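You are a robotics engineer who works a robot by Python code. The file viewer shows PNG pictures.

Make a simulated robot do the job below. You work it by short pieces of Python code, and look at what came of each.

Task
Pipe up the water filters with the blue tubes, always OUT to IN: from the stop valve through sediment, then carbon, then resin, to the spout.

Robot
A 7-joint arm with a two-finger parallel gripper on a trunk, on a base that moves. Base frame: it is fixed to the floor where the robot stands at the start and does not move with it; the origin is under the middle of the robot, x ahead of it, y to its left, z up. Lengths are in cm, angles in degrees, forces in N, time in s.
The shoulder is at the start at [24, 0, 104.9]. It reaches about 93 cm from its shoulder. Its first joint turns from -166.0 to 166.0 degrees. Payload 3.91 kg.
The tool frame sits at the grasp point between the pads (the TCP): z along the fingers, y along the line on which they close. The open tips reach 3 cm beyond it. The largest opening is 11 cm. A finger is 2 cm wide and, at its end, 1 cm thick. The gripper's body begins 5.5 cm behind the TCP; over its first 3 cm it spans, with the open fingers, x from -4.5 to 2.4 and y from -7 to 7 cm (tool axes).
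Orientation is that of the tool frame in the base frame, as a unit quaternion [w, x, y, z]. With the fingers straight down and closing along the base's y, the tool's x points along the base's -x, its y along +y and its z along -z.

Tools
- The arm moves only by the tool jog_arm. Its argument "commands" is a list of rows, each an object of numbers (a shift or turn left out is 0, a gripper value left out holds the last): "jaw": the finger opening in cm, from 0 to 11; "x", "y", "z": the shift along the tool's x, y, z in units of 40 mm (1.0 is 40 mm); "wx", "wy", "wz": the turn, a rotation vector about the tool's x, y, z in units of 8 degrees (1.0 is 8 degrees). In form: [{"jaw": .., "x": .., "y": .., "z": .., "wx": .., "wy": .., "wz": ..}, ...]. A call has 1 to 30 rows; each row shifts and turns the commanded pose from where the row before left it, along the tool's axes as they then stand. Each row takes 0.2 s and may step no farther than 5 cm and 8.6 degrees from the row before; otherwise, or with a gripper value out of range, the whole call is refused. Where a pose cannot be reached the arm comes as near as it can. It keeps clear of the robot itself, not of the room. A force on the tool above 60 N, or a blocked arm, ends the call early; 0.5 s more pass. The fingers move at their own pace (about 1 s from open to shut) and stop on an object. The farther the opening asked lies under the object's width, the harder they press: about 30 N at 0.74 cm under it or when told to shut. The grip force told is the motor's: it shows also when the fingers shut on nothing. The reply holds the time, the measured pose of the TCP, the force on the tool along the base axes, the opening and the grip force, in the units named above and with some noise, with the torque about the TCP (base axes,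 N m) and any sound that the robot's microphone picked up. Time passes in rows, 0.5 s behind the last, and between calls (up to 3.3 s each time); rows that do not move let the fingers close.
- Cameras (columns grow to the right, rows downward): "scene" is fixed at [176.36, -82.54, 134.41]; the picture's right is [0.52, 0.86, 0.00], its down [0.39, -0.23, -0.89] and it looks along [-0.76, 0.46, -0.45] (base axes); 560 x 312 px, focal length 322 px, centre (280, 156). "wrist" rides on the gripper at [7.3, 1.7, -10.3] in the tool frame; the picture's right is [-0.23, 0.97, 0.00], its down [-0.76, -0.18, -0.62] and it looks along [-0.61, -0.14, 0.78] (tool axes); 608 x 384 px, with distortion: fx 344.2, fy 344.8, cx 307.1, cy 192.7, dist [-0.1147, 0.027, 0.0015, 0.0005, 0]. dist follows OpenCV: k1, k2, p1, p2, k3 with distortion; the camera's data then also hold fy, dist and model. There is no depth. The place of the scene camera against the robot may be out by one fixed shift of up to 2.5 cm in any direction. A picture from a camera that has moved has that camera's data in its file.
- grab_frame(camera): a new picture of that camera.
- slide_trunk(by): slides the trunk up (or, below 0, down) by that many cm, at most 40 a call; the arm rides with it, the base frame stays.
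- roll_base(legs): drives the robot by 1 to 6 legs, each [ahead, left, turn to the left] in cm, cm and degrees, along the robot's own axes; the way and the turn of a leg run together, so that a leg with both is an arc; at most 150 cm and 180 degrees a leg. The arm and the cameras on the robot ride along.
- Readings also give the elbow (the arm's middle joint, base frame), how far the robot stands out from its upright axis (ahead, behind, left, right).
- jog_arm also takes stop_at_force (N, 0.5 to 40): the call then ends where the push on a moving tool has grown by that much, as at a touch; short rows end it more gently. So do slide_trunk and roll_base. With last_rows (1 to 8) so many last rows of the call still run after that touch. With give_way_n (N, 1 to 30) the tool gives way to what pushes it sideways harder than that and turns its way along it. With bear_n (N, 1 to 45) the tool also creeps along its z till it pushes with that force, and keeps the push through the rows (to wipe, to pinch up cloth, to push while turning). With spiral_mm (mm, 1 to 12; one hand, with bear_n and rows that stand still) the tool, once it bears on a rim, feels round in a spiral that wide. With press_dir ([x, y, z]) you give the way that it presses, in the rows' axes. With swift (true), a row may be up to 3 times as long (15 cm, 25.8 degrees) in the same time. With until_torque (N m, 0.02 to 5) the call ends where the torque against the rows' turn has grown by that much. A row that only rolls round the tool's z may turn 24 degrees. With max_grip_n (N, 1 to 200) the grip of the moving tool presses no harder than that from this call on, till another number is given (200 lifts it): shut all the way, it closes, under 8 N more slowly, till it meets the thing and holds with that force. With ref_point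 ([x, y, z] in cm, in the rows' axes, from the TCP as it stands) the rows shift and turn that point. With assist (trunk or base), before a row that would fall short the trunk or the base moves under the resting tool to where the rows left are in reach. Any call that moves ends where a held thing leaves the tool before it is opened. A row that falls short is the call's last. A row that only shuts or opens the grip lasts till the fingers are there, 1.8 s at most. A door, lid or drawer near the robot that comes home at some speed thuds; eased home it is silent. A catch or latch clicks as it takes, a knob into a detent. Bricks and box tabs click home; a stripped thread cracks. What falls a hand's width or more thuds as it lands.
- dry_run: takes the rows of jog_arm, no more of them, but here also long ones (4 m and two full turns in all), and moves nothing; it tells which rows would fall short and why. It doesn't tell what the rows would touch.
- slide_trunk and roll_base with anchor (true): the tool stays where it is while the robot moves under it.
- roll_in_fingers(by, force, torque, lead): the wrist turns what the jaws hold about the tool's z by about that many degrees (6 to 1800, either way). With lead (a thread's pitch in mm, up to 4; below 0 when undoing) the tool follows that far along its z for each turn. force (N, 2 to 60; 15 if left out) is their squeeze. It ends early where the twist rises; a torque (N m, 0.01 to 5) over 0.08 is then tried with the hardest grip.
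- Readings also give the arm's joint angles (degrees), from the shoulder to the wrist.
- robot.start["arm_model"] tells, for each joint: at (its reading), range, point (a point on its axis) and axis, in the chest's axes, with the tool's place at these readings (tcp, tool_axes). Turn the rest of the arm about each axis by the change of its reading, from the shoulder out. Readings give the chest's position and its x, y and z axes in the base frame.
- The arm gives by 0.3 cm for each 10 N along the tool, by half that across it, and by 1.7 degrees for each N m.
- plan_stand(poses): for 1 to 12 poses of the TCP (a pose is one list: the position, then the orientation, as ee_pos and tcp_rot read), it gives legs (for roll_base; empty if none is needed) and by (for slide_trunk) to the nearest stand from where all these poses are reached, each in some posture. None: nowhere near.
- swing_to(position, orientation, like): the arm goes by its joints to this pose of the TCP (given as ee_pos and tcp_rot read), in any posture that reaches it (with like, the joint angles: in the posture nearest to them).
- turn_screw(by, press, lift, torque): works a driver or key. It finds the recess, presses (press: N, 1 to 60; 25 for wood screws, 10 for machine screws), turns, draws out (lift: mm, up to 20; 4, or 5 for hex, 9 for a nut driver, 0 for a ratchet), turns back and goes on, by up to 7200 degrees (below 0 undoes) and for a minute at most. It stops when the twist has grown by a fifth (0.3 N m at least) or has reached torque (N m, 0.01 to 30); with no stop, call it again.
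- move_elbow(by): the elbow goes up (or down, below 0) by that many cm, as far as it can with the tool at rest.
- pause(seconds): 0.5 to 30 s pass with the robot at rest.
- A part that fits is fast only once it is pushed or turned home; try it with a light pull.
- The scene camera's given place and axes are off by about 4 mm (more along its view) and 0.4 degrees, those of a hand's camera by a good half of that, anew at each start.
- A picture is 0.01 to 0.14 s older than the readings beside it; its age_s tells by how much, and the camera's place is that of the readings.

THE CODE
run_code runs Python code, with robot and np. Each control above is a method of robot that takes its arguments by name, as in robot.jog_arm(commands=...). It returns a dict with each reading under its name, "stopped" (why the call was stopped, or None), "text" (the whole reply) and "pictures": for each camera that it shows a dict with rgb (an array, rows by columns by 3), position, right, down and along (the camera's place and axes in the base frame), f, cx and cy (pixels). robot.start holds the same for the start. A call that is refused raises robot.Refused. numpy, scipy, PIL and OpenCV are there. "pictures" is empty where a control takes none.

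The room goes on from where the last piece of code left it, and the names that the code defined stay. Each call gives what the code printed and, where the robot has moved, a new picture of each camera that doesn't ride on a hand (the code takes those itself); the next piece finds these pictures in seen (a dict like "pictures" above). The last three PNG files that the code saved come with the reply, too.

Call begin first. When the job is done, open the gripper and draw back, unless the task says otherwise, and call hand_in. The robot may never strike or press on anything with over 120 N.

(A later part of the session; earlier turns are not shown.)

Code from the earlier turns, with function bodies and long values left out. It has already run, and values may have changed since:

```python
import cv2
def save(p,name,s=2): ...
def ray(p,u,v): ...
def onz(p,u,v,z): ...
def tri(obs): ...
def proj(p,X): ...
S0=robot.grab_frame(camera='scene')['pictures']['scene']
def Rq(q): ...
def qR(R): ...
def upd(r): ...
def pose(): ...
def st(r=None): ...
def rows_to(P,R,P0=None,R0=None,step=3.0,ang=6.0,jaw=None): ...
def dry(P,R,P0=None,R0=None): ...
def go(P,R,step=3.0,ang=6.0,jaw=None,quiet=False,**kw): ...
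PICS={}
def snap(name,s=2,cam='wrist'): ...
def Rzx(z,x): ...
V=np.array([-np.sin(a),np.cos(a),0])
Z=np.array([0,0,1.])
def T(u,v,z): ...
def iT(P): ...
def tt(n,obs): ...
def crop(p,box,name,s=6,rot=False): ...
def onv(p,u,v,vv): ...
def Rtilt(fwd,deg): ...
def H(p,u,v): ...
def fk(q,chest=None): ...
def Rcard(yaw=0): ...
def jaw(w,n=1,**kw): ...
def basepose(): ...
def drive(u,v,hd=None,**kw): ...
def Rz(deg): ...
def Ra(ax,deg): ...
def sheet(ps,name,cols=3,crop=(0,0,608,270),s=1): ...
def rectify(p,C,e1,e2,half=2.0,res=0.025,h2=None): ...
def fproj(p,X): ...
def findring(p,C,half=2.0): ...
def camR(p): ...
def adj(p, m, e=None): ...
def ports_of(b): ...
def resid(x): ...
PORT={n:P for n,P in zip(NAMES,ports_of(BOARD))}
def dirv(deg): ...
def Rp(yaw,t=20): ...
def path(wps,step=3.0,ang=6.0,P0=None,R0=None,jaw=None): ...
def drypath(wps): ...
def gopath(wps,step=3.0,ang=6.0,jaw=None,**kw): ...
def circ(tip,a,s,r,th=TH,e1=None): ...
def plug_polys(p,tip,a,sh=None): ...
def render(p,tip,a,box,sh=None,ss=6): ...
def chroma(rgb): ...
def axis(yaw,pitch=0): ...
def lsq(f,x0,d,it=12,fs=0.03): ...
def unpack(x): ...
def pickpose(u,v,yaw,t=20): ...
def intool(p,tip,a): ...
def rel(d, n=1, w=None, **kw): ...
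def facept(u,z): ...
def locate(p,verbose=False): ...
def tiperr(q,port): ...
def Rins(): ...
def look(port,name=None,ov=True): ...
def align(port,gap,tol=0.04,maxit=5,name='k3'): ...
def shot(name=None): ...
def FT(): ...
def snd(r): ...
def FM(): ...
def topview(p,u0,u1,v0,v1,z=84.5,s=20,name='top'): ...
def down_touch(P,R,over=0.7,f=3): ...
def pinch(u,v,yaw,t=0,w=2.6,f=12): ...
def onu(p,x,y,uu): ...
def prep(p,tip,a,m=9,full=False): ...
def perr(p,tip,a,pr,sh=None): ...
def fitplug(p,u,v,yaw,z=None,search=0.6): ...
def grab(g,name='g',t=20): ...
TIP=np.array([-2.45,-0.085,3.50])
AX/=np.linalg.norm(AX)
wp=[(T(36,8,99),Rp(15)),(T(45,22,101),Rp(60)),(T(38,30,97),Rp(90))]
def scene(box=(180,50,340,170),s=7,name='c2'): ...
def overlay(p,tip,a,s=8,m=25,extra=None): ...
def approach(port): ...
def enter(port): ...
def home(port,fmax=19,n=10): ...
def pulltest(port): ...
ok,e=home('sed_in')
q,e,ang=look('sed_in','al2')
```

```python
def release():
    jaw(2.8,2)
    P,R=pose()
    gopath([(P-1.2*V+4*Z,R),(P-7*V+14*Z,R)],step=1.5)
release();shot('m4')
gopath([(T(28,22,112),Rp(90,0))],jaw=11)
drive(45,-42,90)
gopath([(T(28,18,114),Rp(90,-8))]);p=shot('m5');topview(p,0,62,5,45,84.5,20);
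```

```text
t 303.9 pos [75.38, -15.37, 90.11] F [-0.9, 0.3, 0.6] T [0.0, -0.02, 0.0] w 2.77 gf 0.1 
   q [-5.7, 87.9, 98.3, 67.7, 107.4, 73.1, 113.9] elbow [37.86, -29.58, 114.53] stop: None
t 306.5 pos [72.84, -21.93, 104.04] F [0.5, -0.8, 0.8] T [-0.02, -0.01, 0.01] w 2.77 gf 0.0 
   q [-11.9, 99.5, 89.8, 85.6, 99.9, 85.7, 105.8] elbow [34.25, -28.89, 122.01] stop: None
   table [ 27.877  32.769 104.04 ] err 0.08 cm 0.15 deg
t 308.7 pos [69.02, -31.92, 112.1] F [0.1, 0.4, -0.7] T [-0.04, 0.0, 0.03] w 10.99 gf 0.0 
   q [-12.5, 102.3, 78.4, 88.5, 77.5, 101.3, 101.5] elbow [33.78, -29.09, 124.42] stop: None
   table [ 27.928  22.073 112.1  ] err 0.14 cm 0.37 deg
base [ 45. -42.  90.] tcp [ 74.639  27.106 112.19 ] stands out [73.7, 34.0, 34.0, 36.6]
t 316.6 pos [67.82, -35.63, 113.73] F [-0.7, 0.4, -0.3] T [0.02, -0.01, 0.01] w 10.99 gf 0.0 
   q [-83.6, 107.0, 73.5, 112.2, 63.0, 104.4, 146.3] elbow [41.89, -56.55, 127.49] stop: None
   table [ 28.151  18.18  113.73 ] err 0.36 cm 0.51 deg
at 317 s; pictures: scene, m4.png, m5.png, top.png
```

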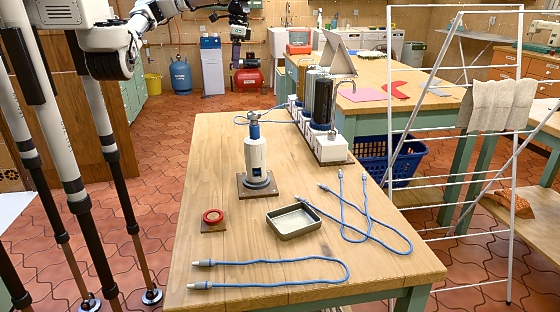

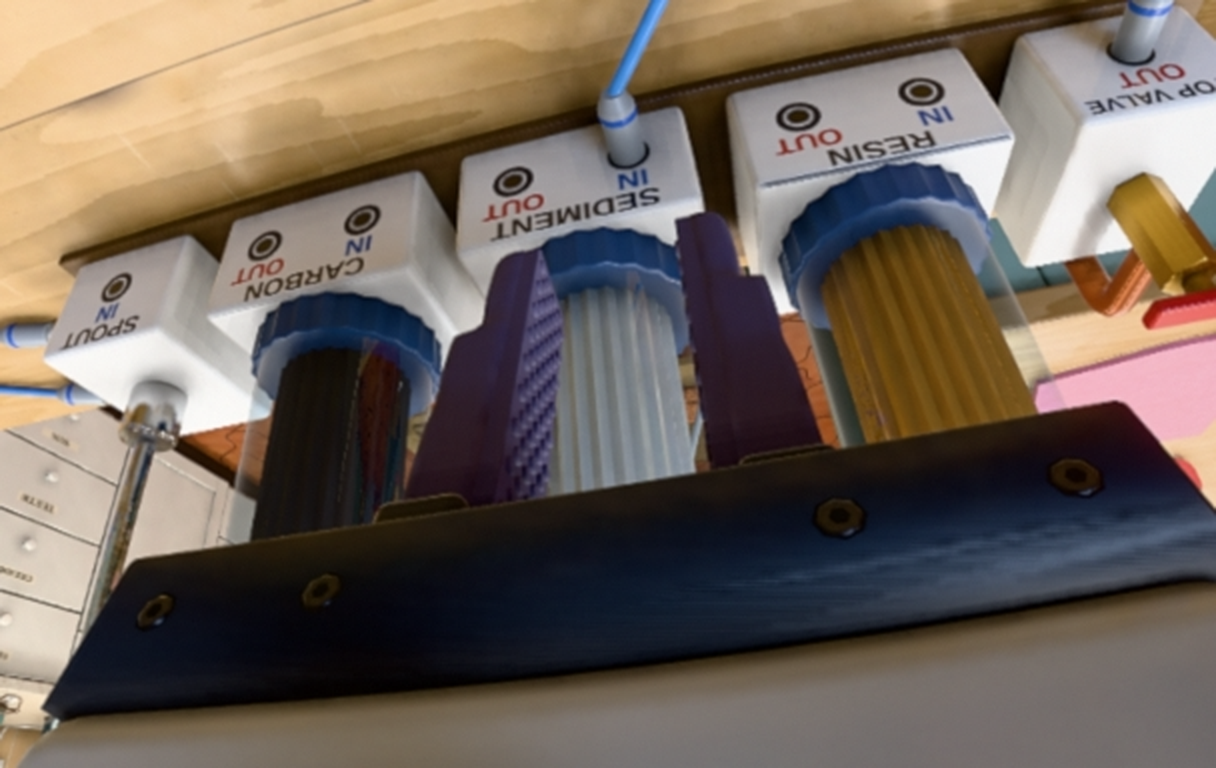

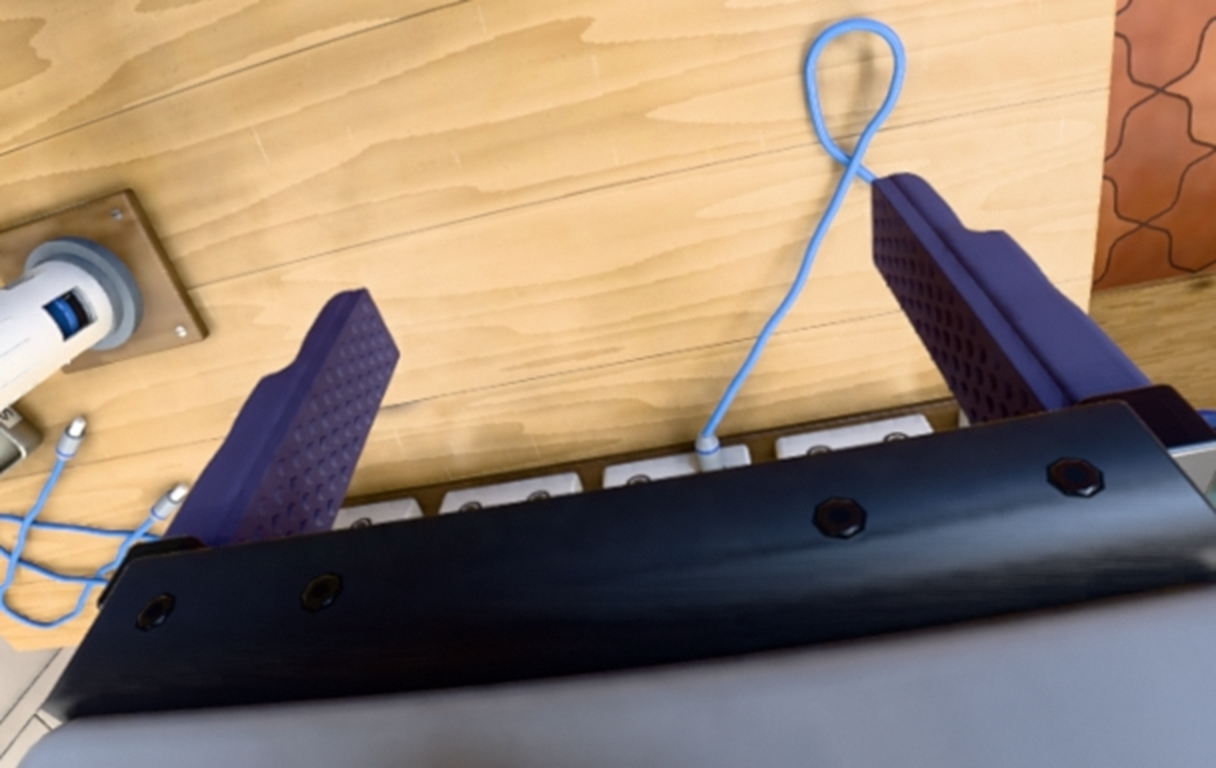

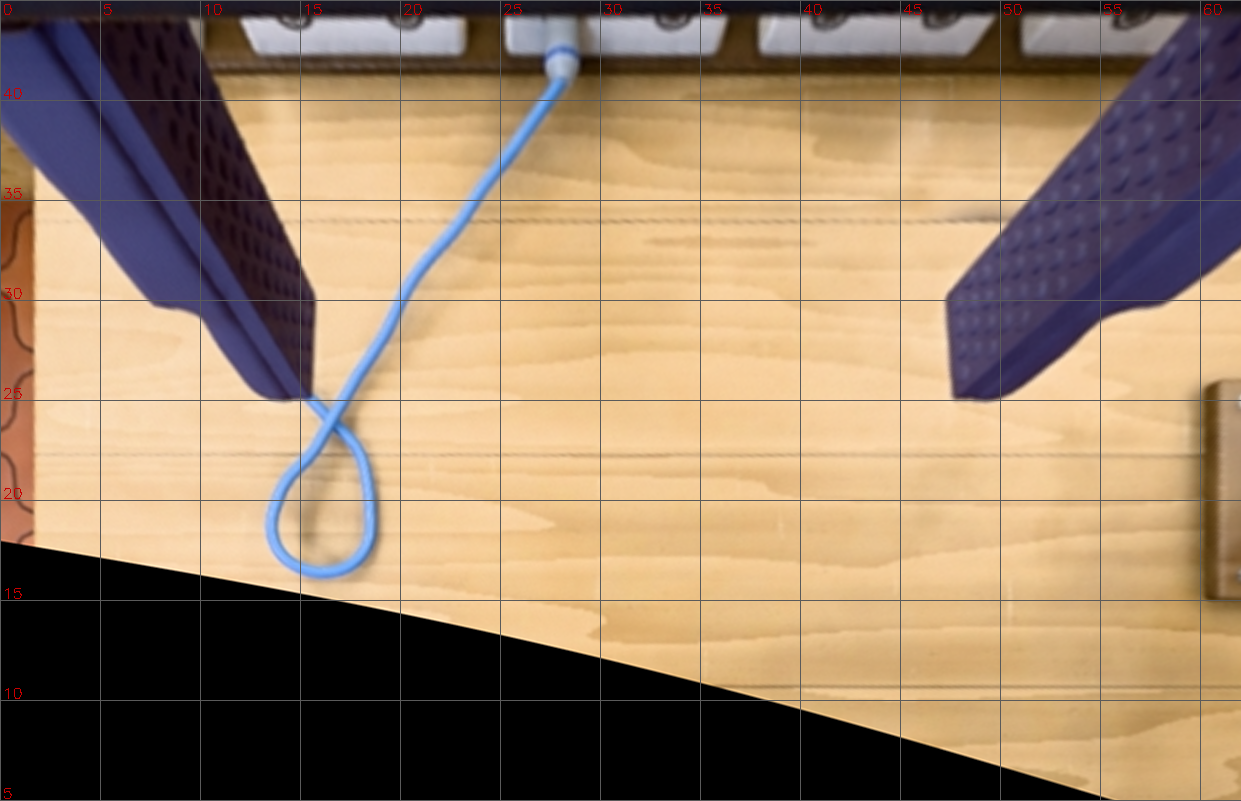

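```python
gopath([(T(42,20,122),Rp(90,0))])
drive(88,-42,90)
p=shot('n1');topview(p,55,112,15,60,84.3,22)
S=scene((180,130,460,312),5)
```

```text
t 318.7 pos [81.49, -38.98, 121.97] F [-0.3, -0.3, -0.2] T [0.02, -0.02, 0.0] w 10.99 gf 0.0 
   q [-69.2, 115.5, 64.0, 111.8, 56.2, 102.2, 127.5] elbow [49.23, -51.49, 133.21] stop: None
   table [ 42.107  20.    121.97 ] err 0.11 cm 0.31 deg
base [ 87.7 -41.5  89.8] tcp [ 84.652  19.792 122.01 ] stands out [67.0, 34.0, 36.1, 34.0]
at 323 s; pictures: scene, n1.png, top.png, c2.png
```

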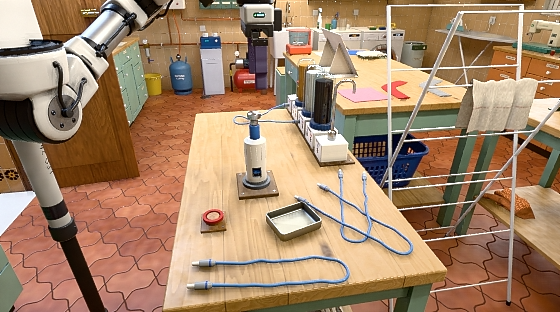

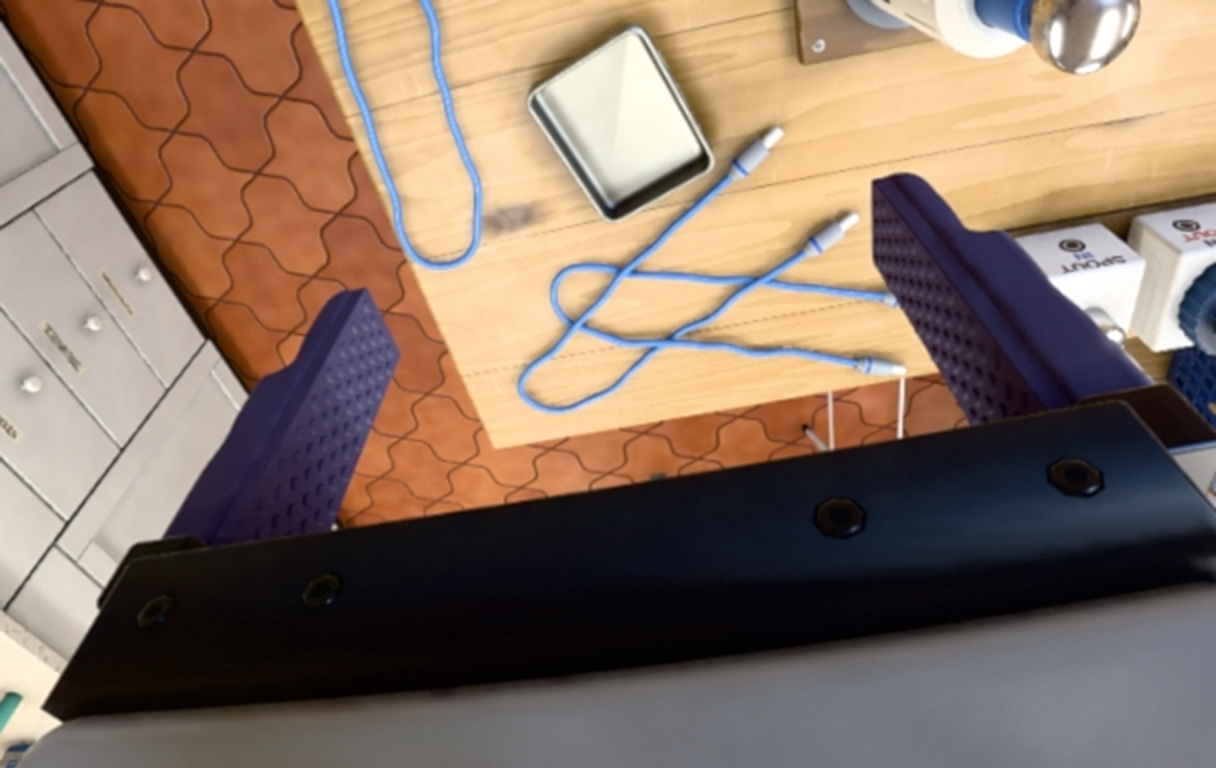

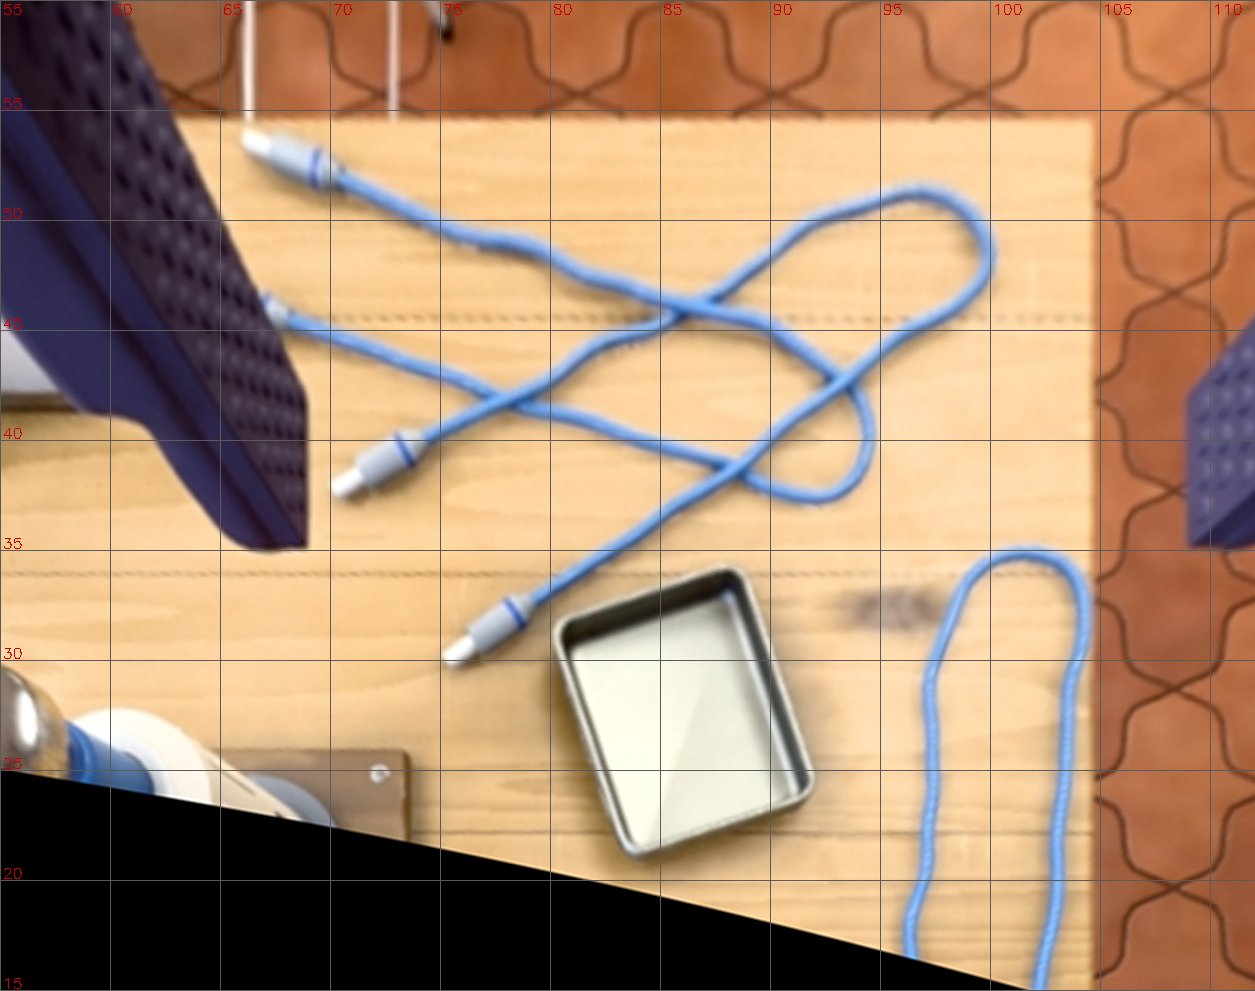

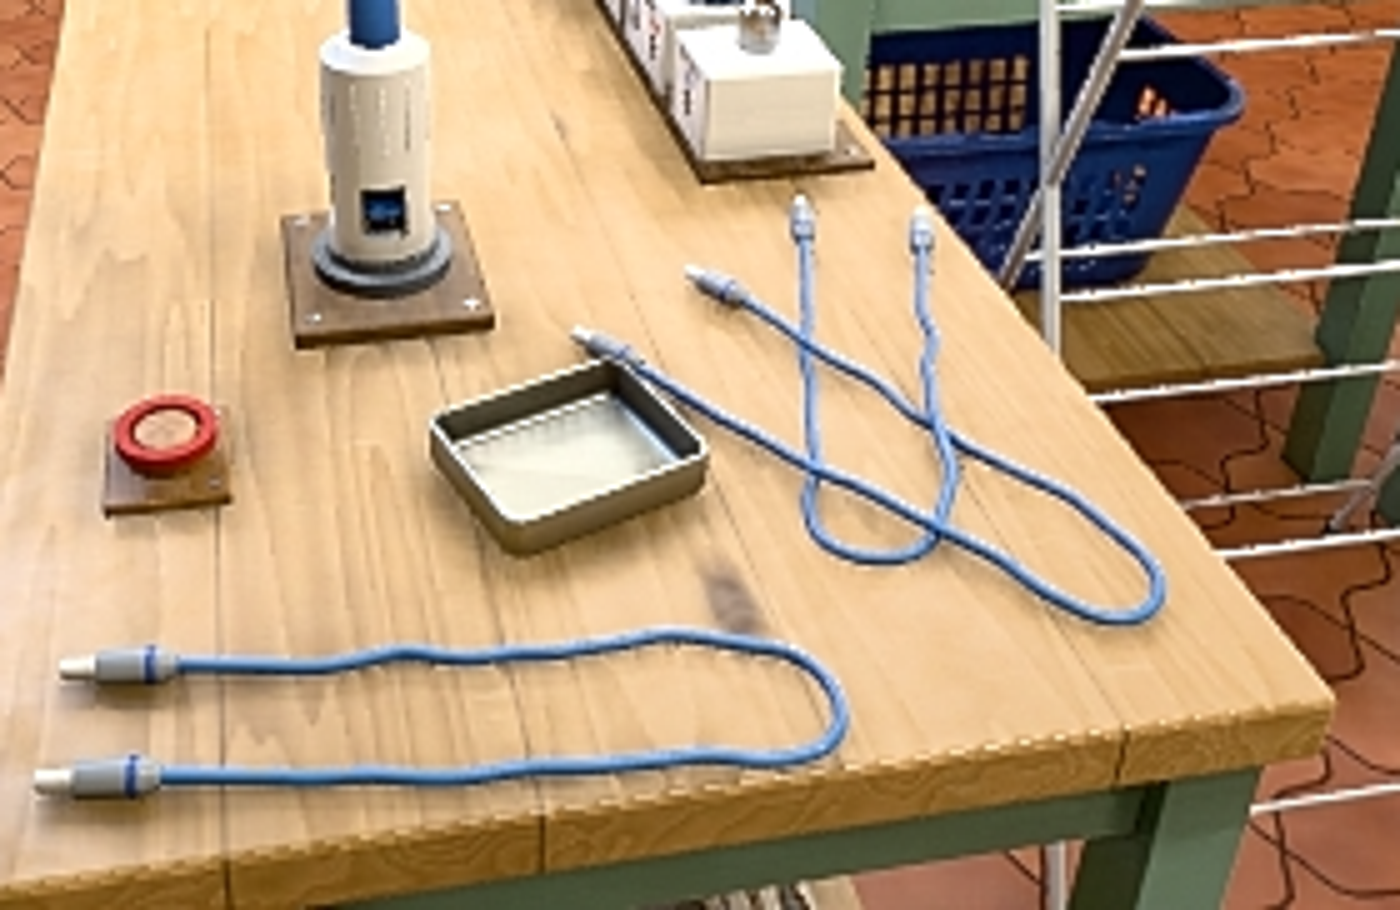

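```python
n1=PICS['n1'];tt('flush top',[H(n1,1085,15),(S0,763/3,343/3)])
drive(95,-38,90)
wp=[(T(93,30,112),Rp(190,0)),(T(97,44,100),Rp(300,0)),(T(98.5,51,92),Rp(305,0))]
if drypath(wp):
    gopath(wp,ang=8,jaw=3);p=shot('n2');topview(p,88,106,40,56,84.3,45)
```

```text
flush top base [105.31  -47.89  106.251] table [ 67.537  20.308 106.251] [0.39, 0.39]
base [ 94.8 -38.5  90.3] tcp [ 91.948  23.351 121.88 ] stands out [67.0, 34.0, 36.0, 34.0]
30 every row is in reach
t 331.8 pos [145.43, -30.56, 92.02] F [-0.2, -0.6, 0.0] T [0.01, 0.0, 0.03] w 3.03 gf 0.1 
   q [-25.7, 95.7, 106.8, 60.4, 76.2, 78.6, -67.1] elbow [118.64, -54.29, 119.11] stop: None
   table [98.675 50.973 92.02 ] err 0.18 cm 0.41 deg
at 332 s; pictures: scene, n2.png, top.png
```

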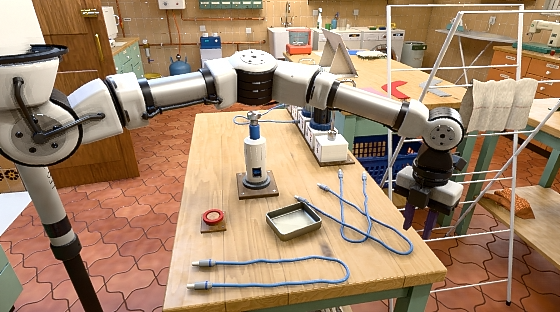

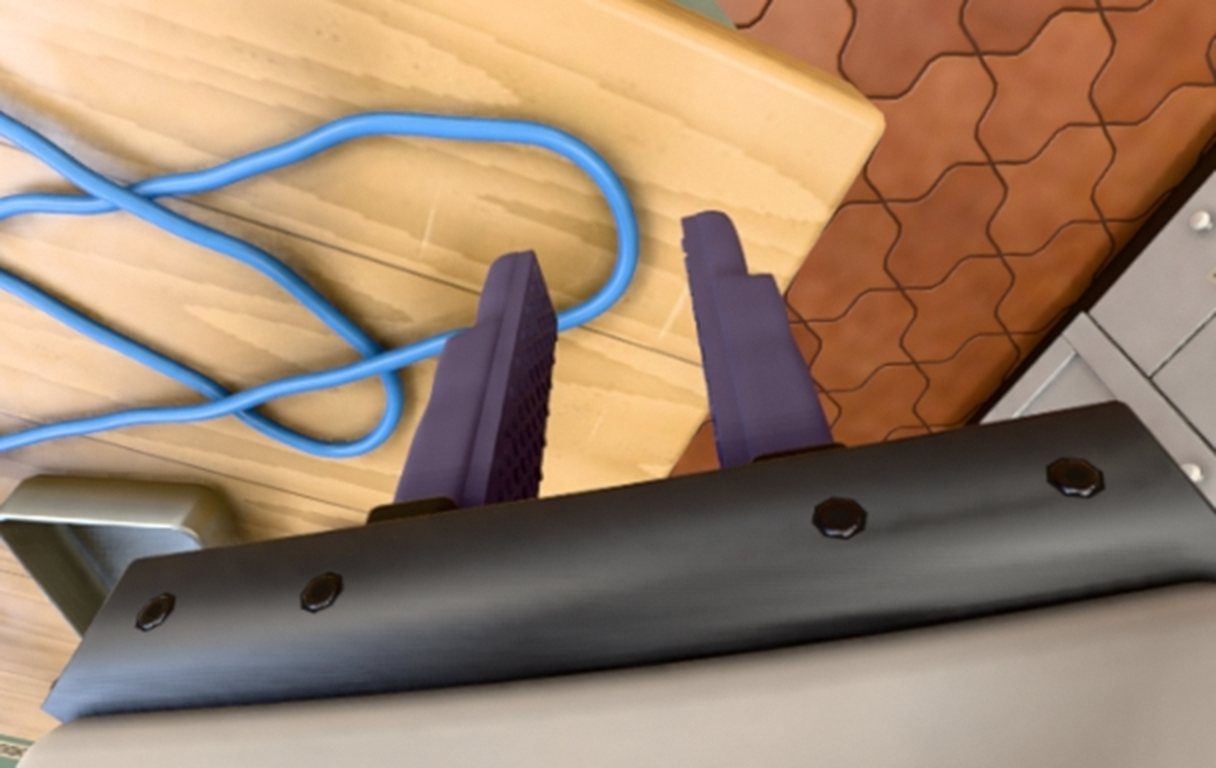

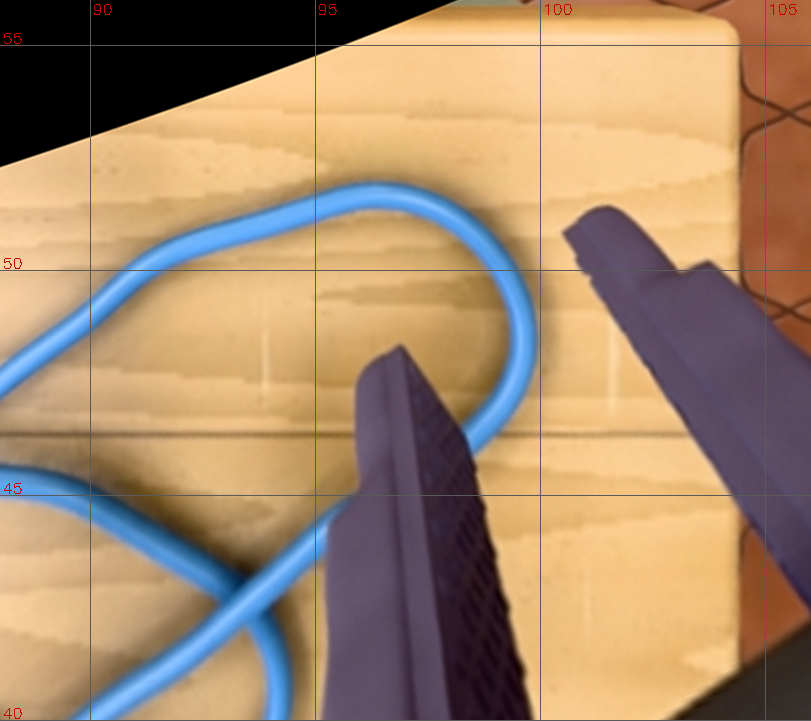

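```python
pinch(99.1,50.1,302,f=18)
P0,R0=pose();dC=dirv(30);piv=P0-29*dC
def arc(th,R=29): t=np.radians(th);return piv+R*(np.cos(t)*dC+np.sin(t)*Z)
gopath([(arc(8),R0),(arc(18),R0),(arc(28,28.5),R0)],step=1.2)
S=scene((280,60,460,280),5);p=shot('n3')
```

```text
t 333.1 pos [145.42, -31.52, 89.86] F [-0.1, -0.8, 0.4] T [-0.01, 0.02, 0.01] w 2.65 gf 0.0 
   q [-26.7, 94.6, 107.7, 63.7, 77.8, 76.0, -66.8] elbow [118.28, -54.41, 118.01] stop: None
   table [99.013 50.074 89.86 ] err 0.15 cm 0.30 deg
t 334.2 pos [145.56, -31.46, 87.67] F [-0.6, -0.8, -0.2] T [-0.04, 0.01, 0.0] w 2.65 gf 0.0 
   q [-25.8, 92.7, 108.6, 61.9, 78.4, 75.1, -66.1] elbow [118.76, -53.95, 117.1] stop: None
   table [99.122 50.181 87.67 ] err 0.08 cm 0.23 deg
  touch [98.967 50.164 87.04 ] [ 0.238 -0.337  1.3  ]
t 339.0 pos [145.55, -31.38, 86.98] F [-0.7, 0.1, 0.2] T [0.02, -0.02, 0.01] w 0.53 gf 18.5 
   q [-25.5, 92.2, 109.1, 61.6, 78.8, 74.7, -66.3] elbow [118.93, -54.17, 116.53] stop: None
t 342.3 pos [141.77, -32.16, 100.4] F [-0.2, -0.3, -0.1] T [-0.03, -0.01, 0.0] w 0.53 gf 18.4 
   q [-33.5, 103.8, 102.6, 70.3, 72.8, 83.4, -66.4] elbow [114.38, -55.18, 124.11] stop: None
   table [ 95.841  48.158 100.4  ] err 0.20 cm 0.00 deg
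at 343 s; pictures: scene, c2.png, n3.png
```

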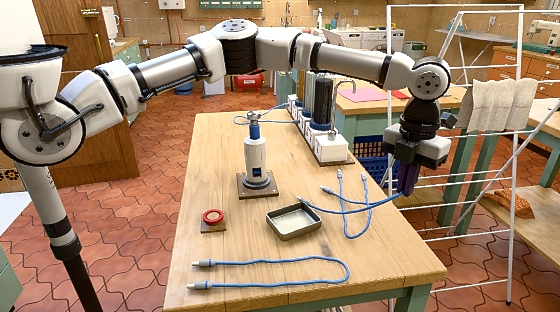

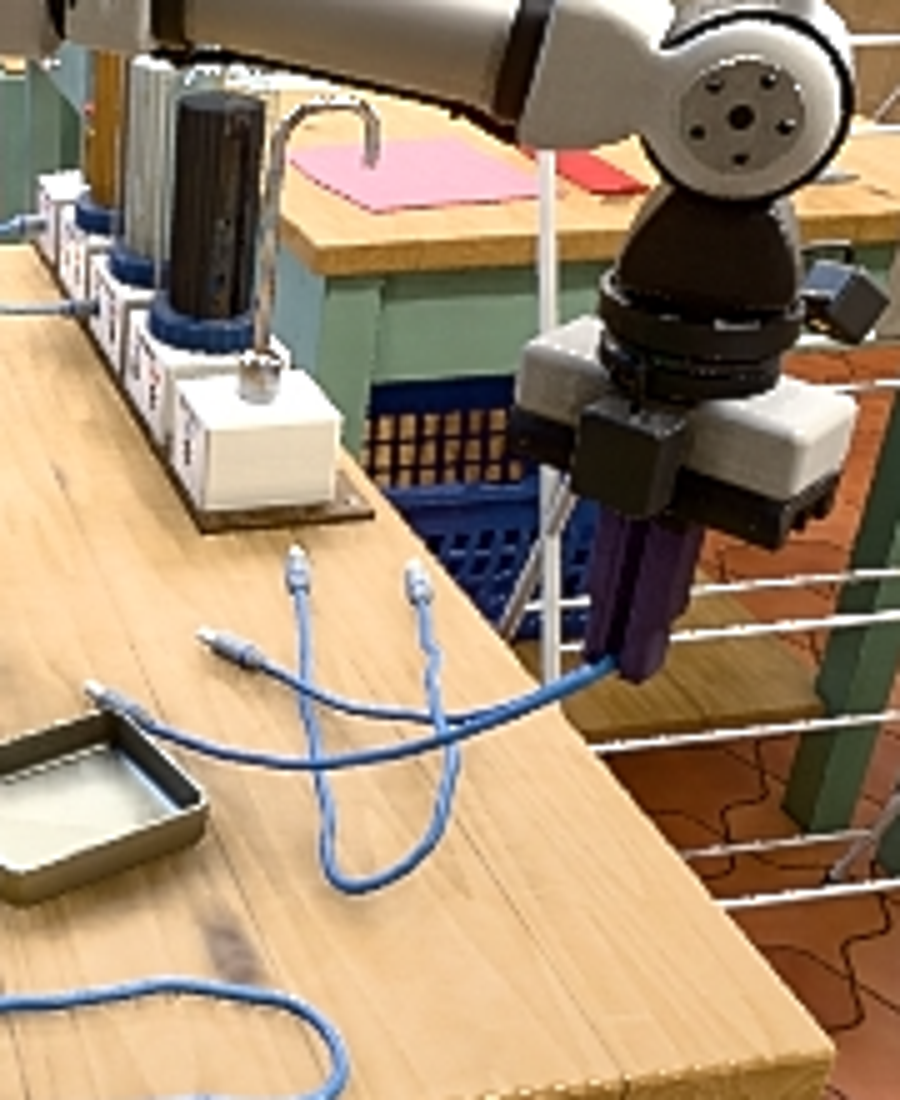

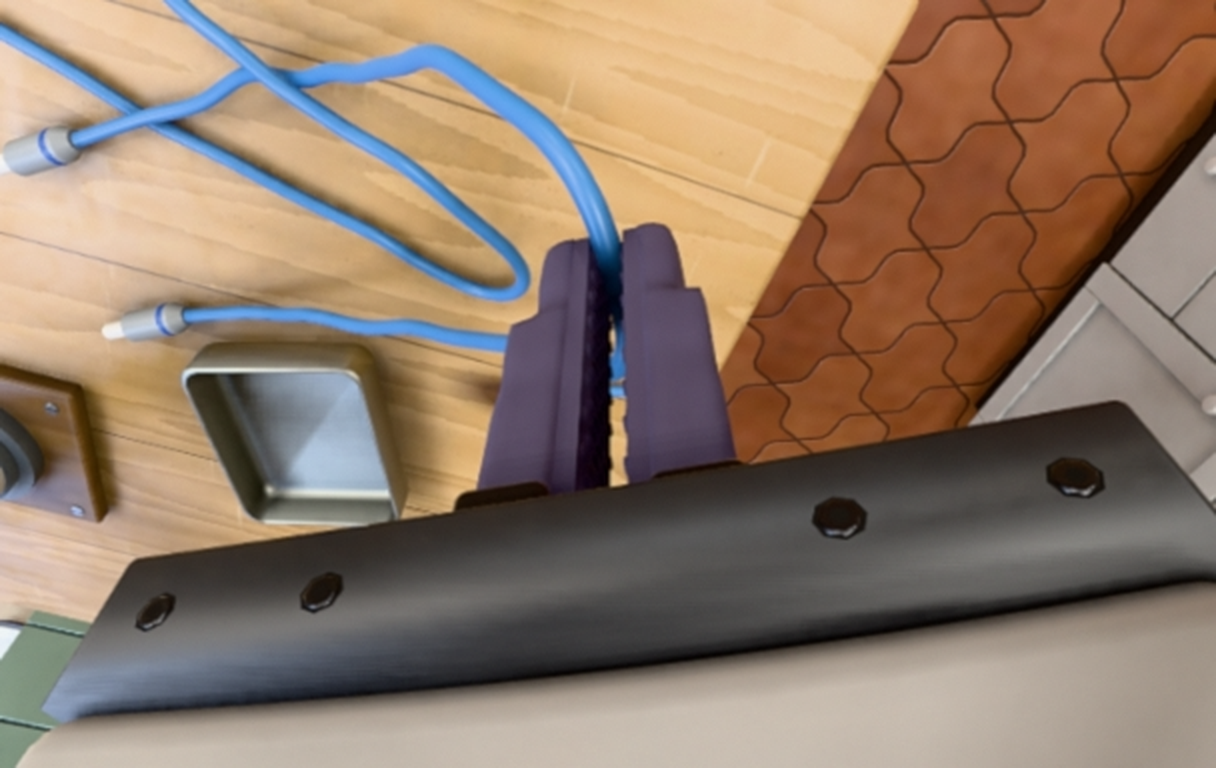

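```python
gopath([(arc(40,28.5),R0),(arc(52,28.5),R0),(arc(64,28.5),R0)],step=1.0)
S=scene((250,30,430,260),5);p=shot('n4')
```

```text
t 346.9 pos [129.23, -33.79, 112.68] F [0.2, -0.7, -0.5] T [0.01, 0.0, -0.01] w 0.53 gf 18.1 
   q [-51.7, 111.6, 90.5, 79.4, 68.8, 93.7, -60.3] elbow [104.21, -59.93, 129.57] stop: None
   table [ 84.739  42.103 112.68 ] err 0.14 cm 0.00 deg
at 347 s; pictures: scene, c2.png, n4.png
```

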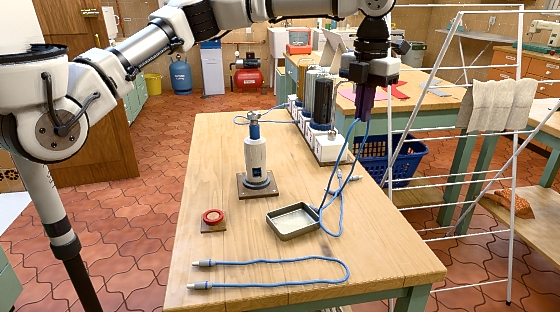

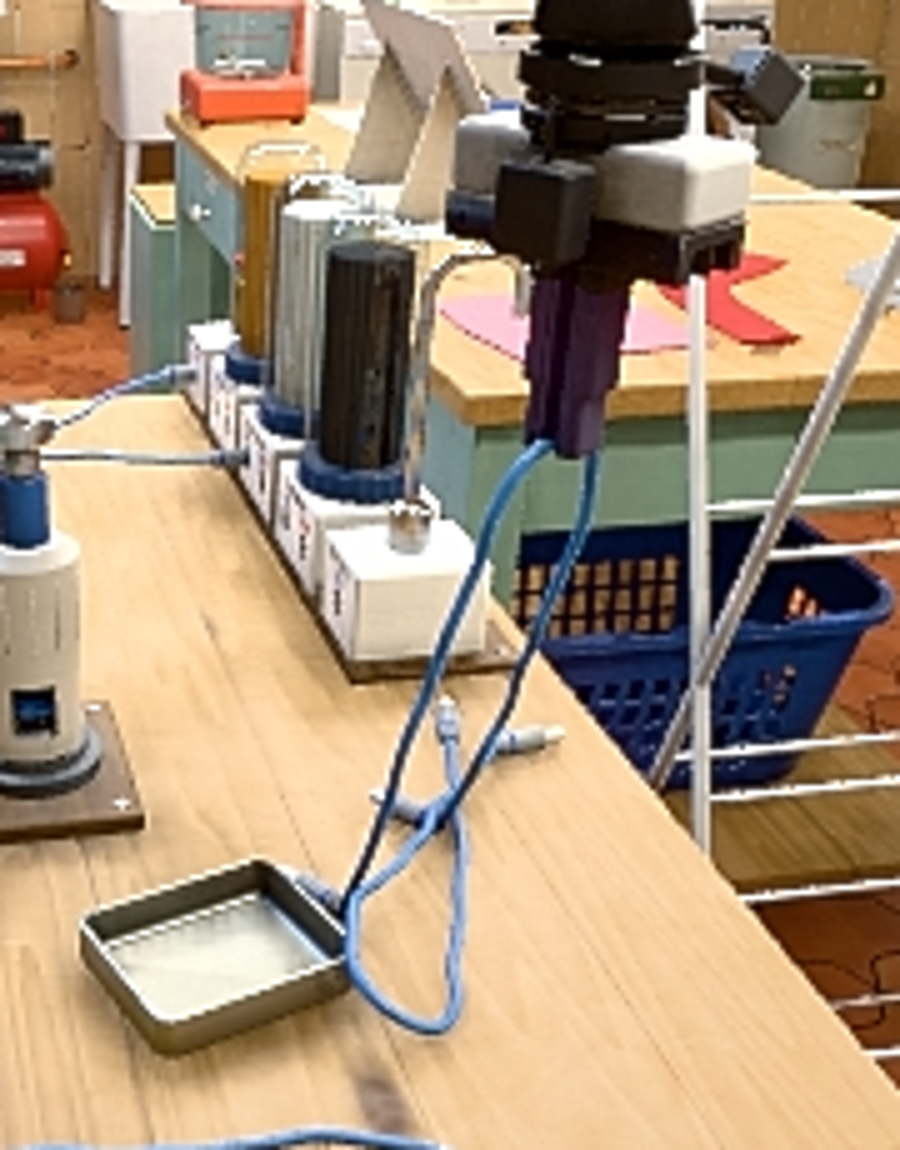

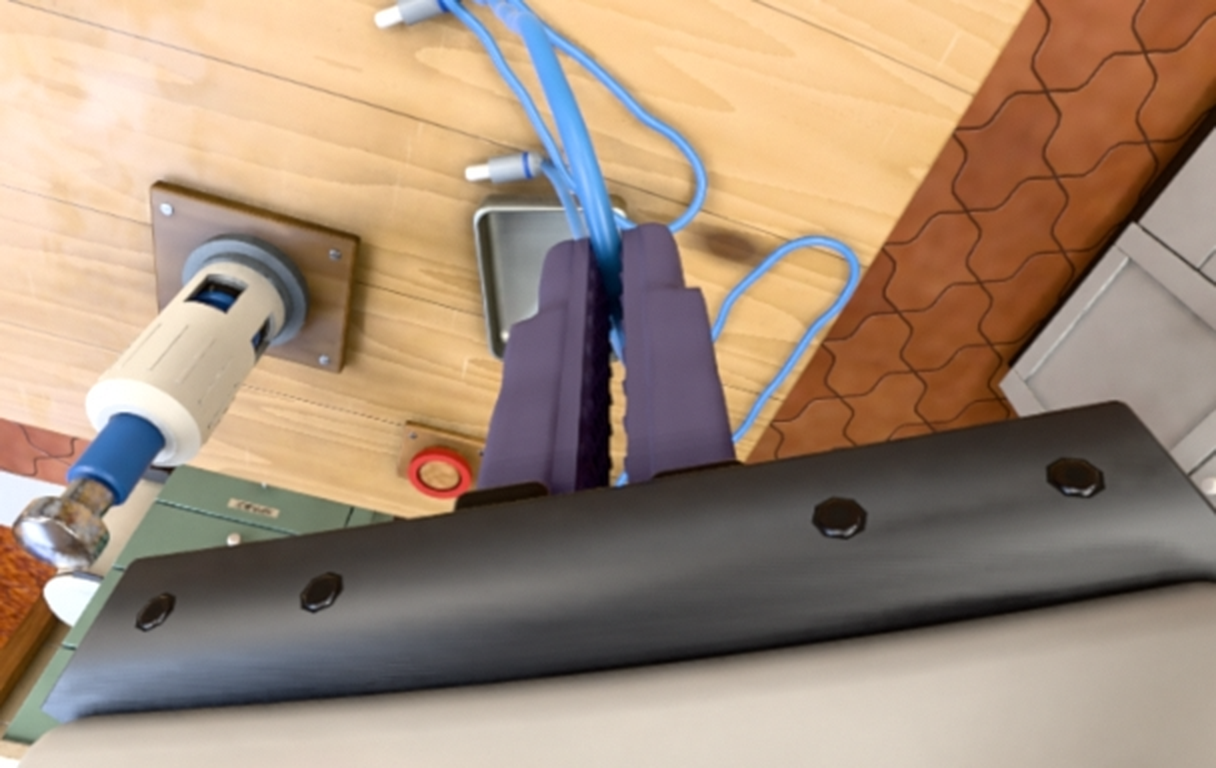

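```python
gopath([(T(82,40,115.5),R0),(T(80,38.5,119),R0)],step=0.6)
S=scene((250,30,430,260),5);p=shot('n5')
```

```text
t 351.1 pos [123.48, -35.43, 118.9] F [0.7, -0.9, -1.2] T [-0.01, 0.03, -0.01] w 0.53 gf 17.8 
   q [-59.6, 116.1, 85.3, 80.0, 65.0, 98.8, -55.4] elbow [100.76, -62.8, 132.44] stop: None
   table [ 79.971  38.495 118.9  ] err 0.10 cm 0.00 deg
at 352 s; pictures: scene, c2.png, n5.png
```

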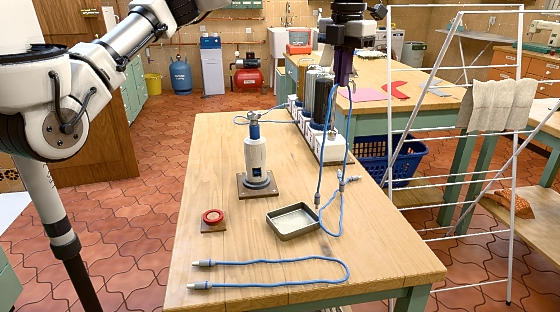

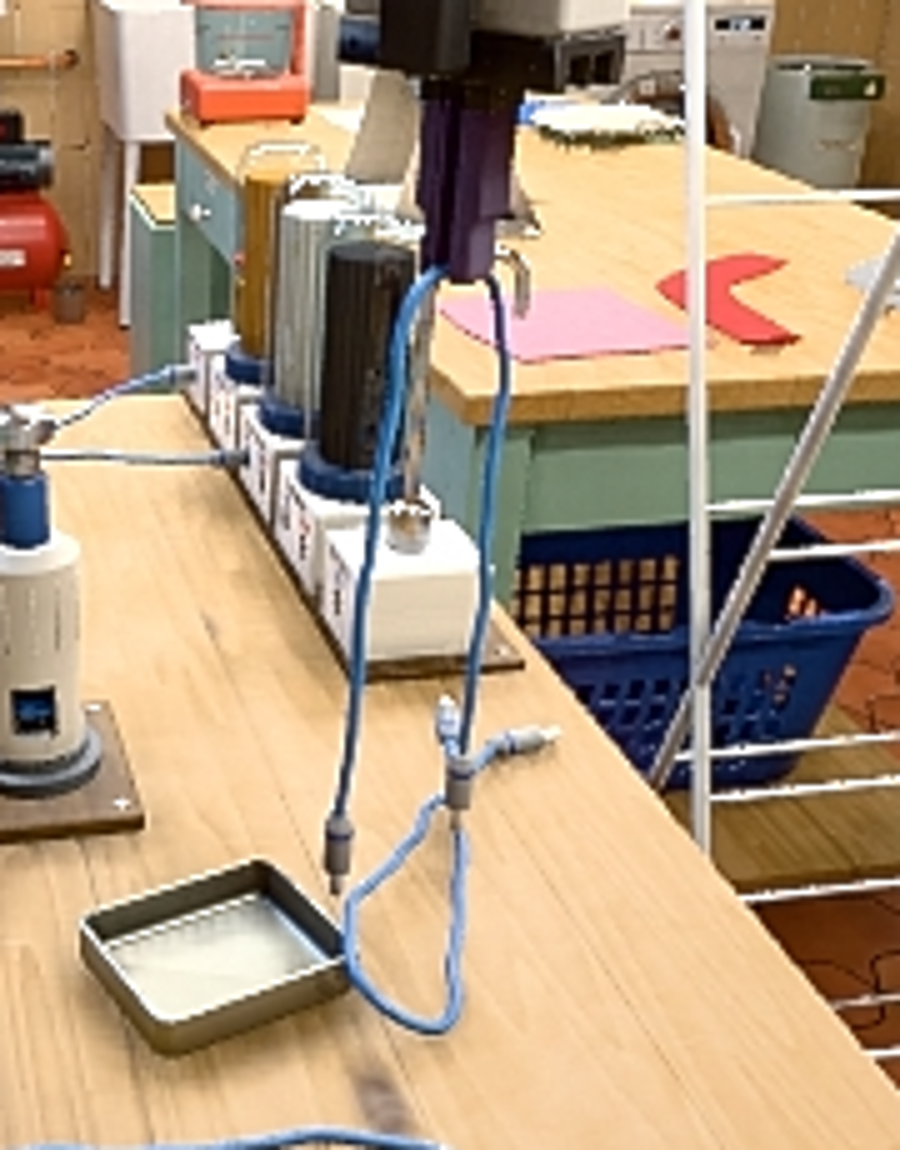

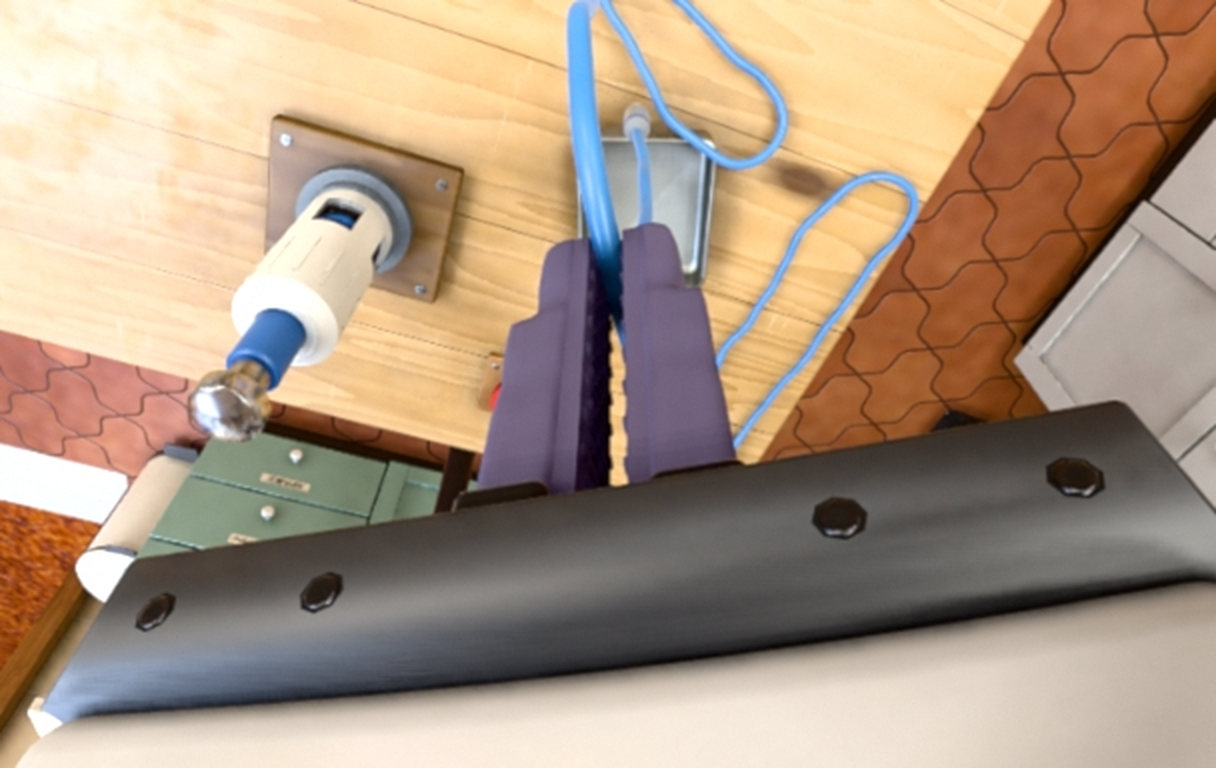

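```python
wp=[(T(80,38,124.5),R0),(T(80,33.5,125),Rp(180,0))]
if drypath(wp): gopath(wp,step=1.0,ang=5)
upd(robot.pause(seconds=1.5))
S=scene((230,0,410,230),5)
```

```text
18 every row is in reach
t 359.7 pos [121.75, -40.14, 125.02] F [0.0, 0.4, -0.8] T [0.0, 0.0, 0.03] w 0.53 gf 18.0 
   q [-63.6, 111.6, 68.3, 84.5, 69.2, 112.1, 60.6] elbow [98.38, -63.75, 130.65] stop: None
   table [ 80.062  33.478 125.02 ] err 0.07 cm 0.34 deg
at 362 s; pictures: scene, c2.png
```

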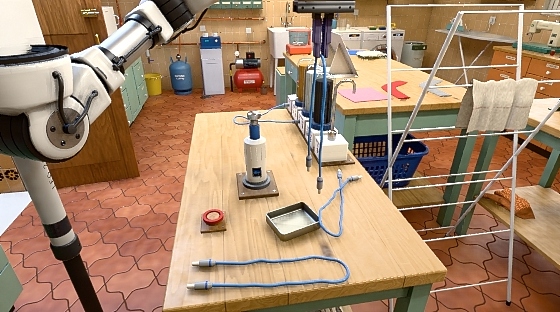

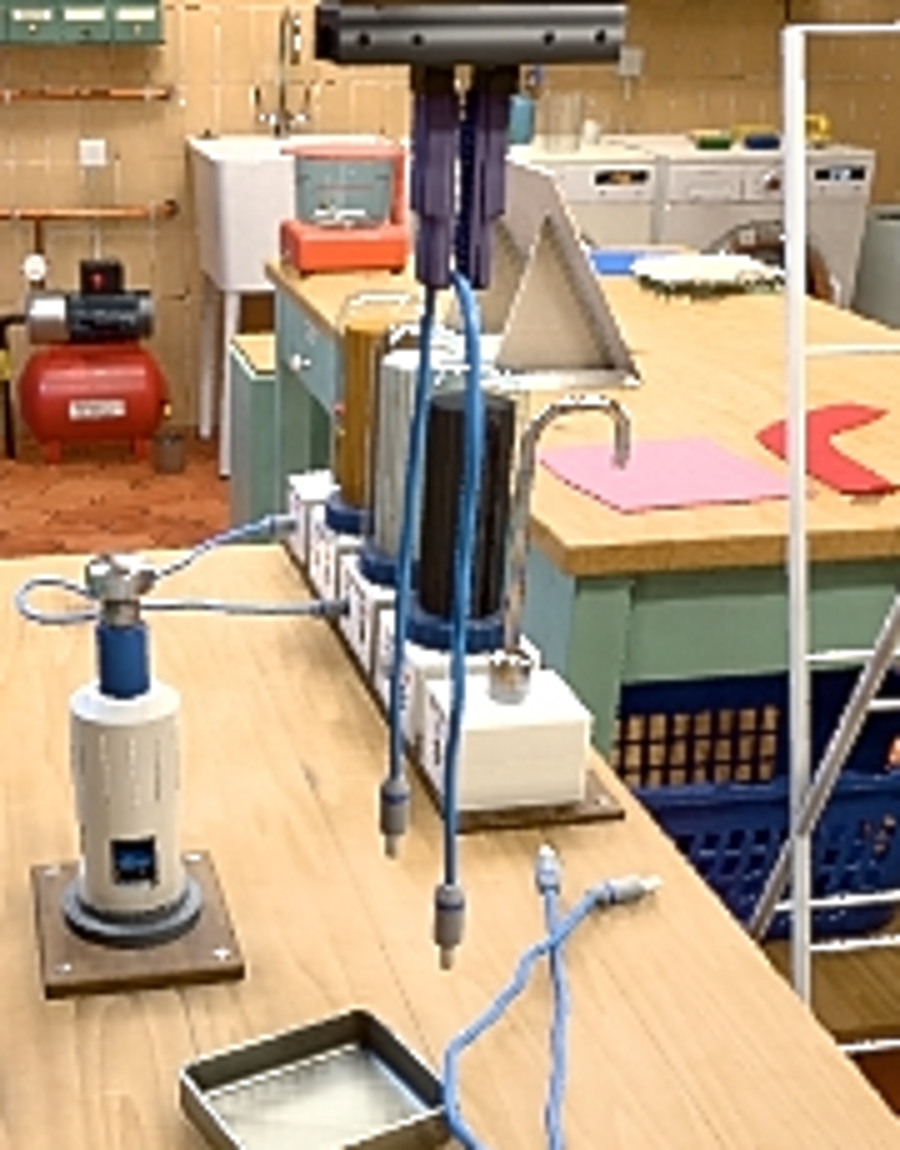

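```python
drive(57.5,-38.5)
upd(robot.pause(seconds=1))
drive(59,-45.5,anchor=True)
S=scene((200,0,380,200),5)
Rl=Rp(180,0)
def layarc(u,v,Rr=32.3,ths=(90,78,66,54,42,30,18,8,1.0)):
    return [(T(u,v-Rr*np.cos(np.radians(t)),87.05+Rr*np.sin(np.radians(t))),Rl) for t in ths]
wp=layarc(42,35);drypath(wp)
```

```text
base [ 57.2 -38.6  89.8] tcp [ 42.743  33.708 125.06 ] stands out [77.6, 34.0, 35.0, 34.0]
base [ 59.3 -45.2  89.9] tcp [ 42.724  33.701 125.06 ] stands out [84.5, 34.0, 34.0, 34.0]
17 every row is in reach
at 369 s; pictures: scene, c2.png
```

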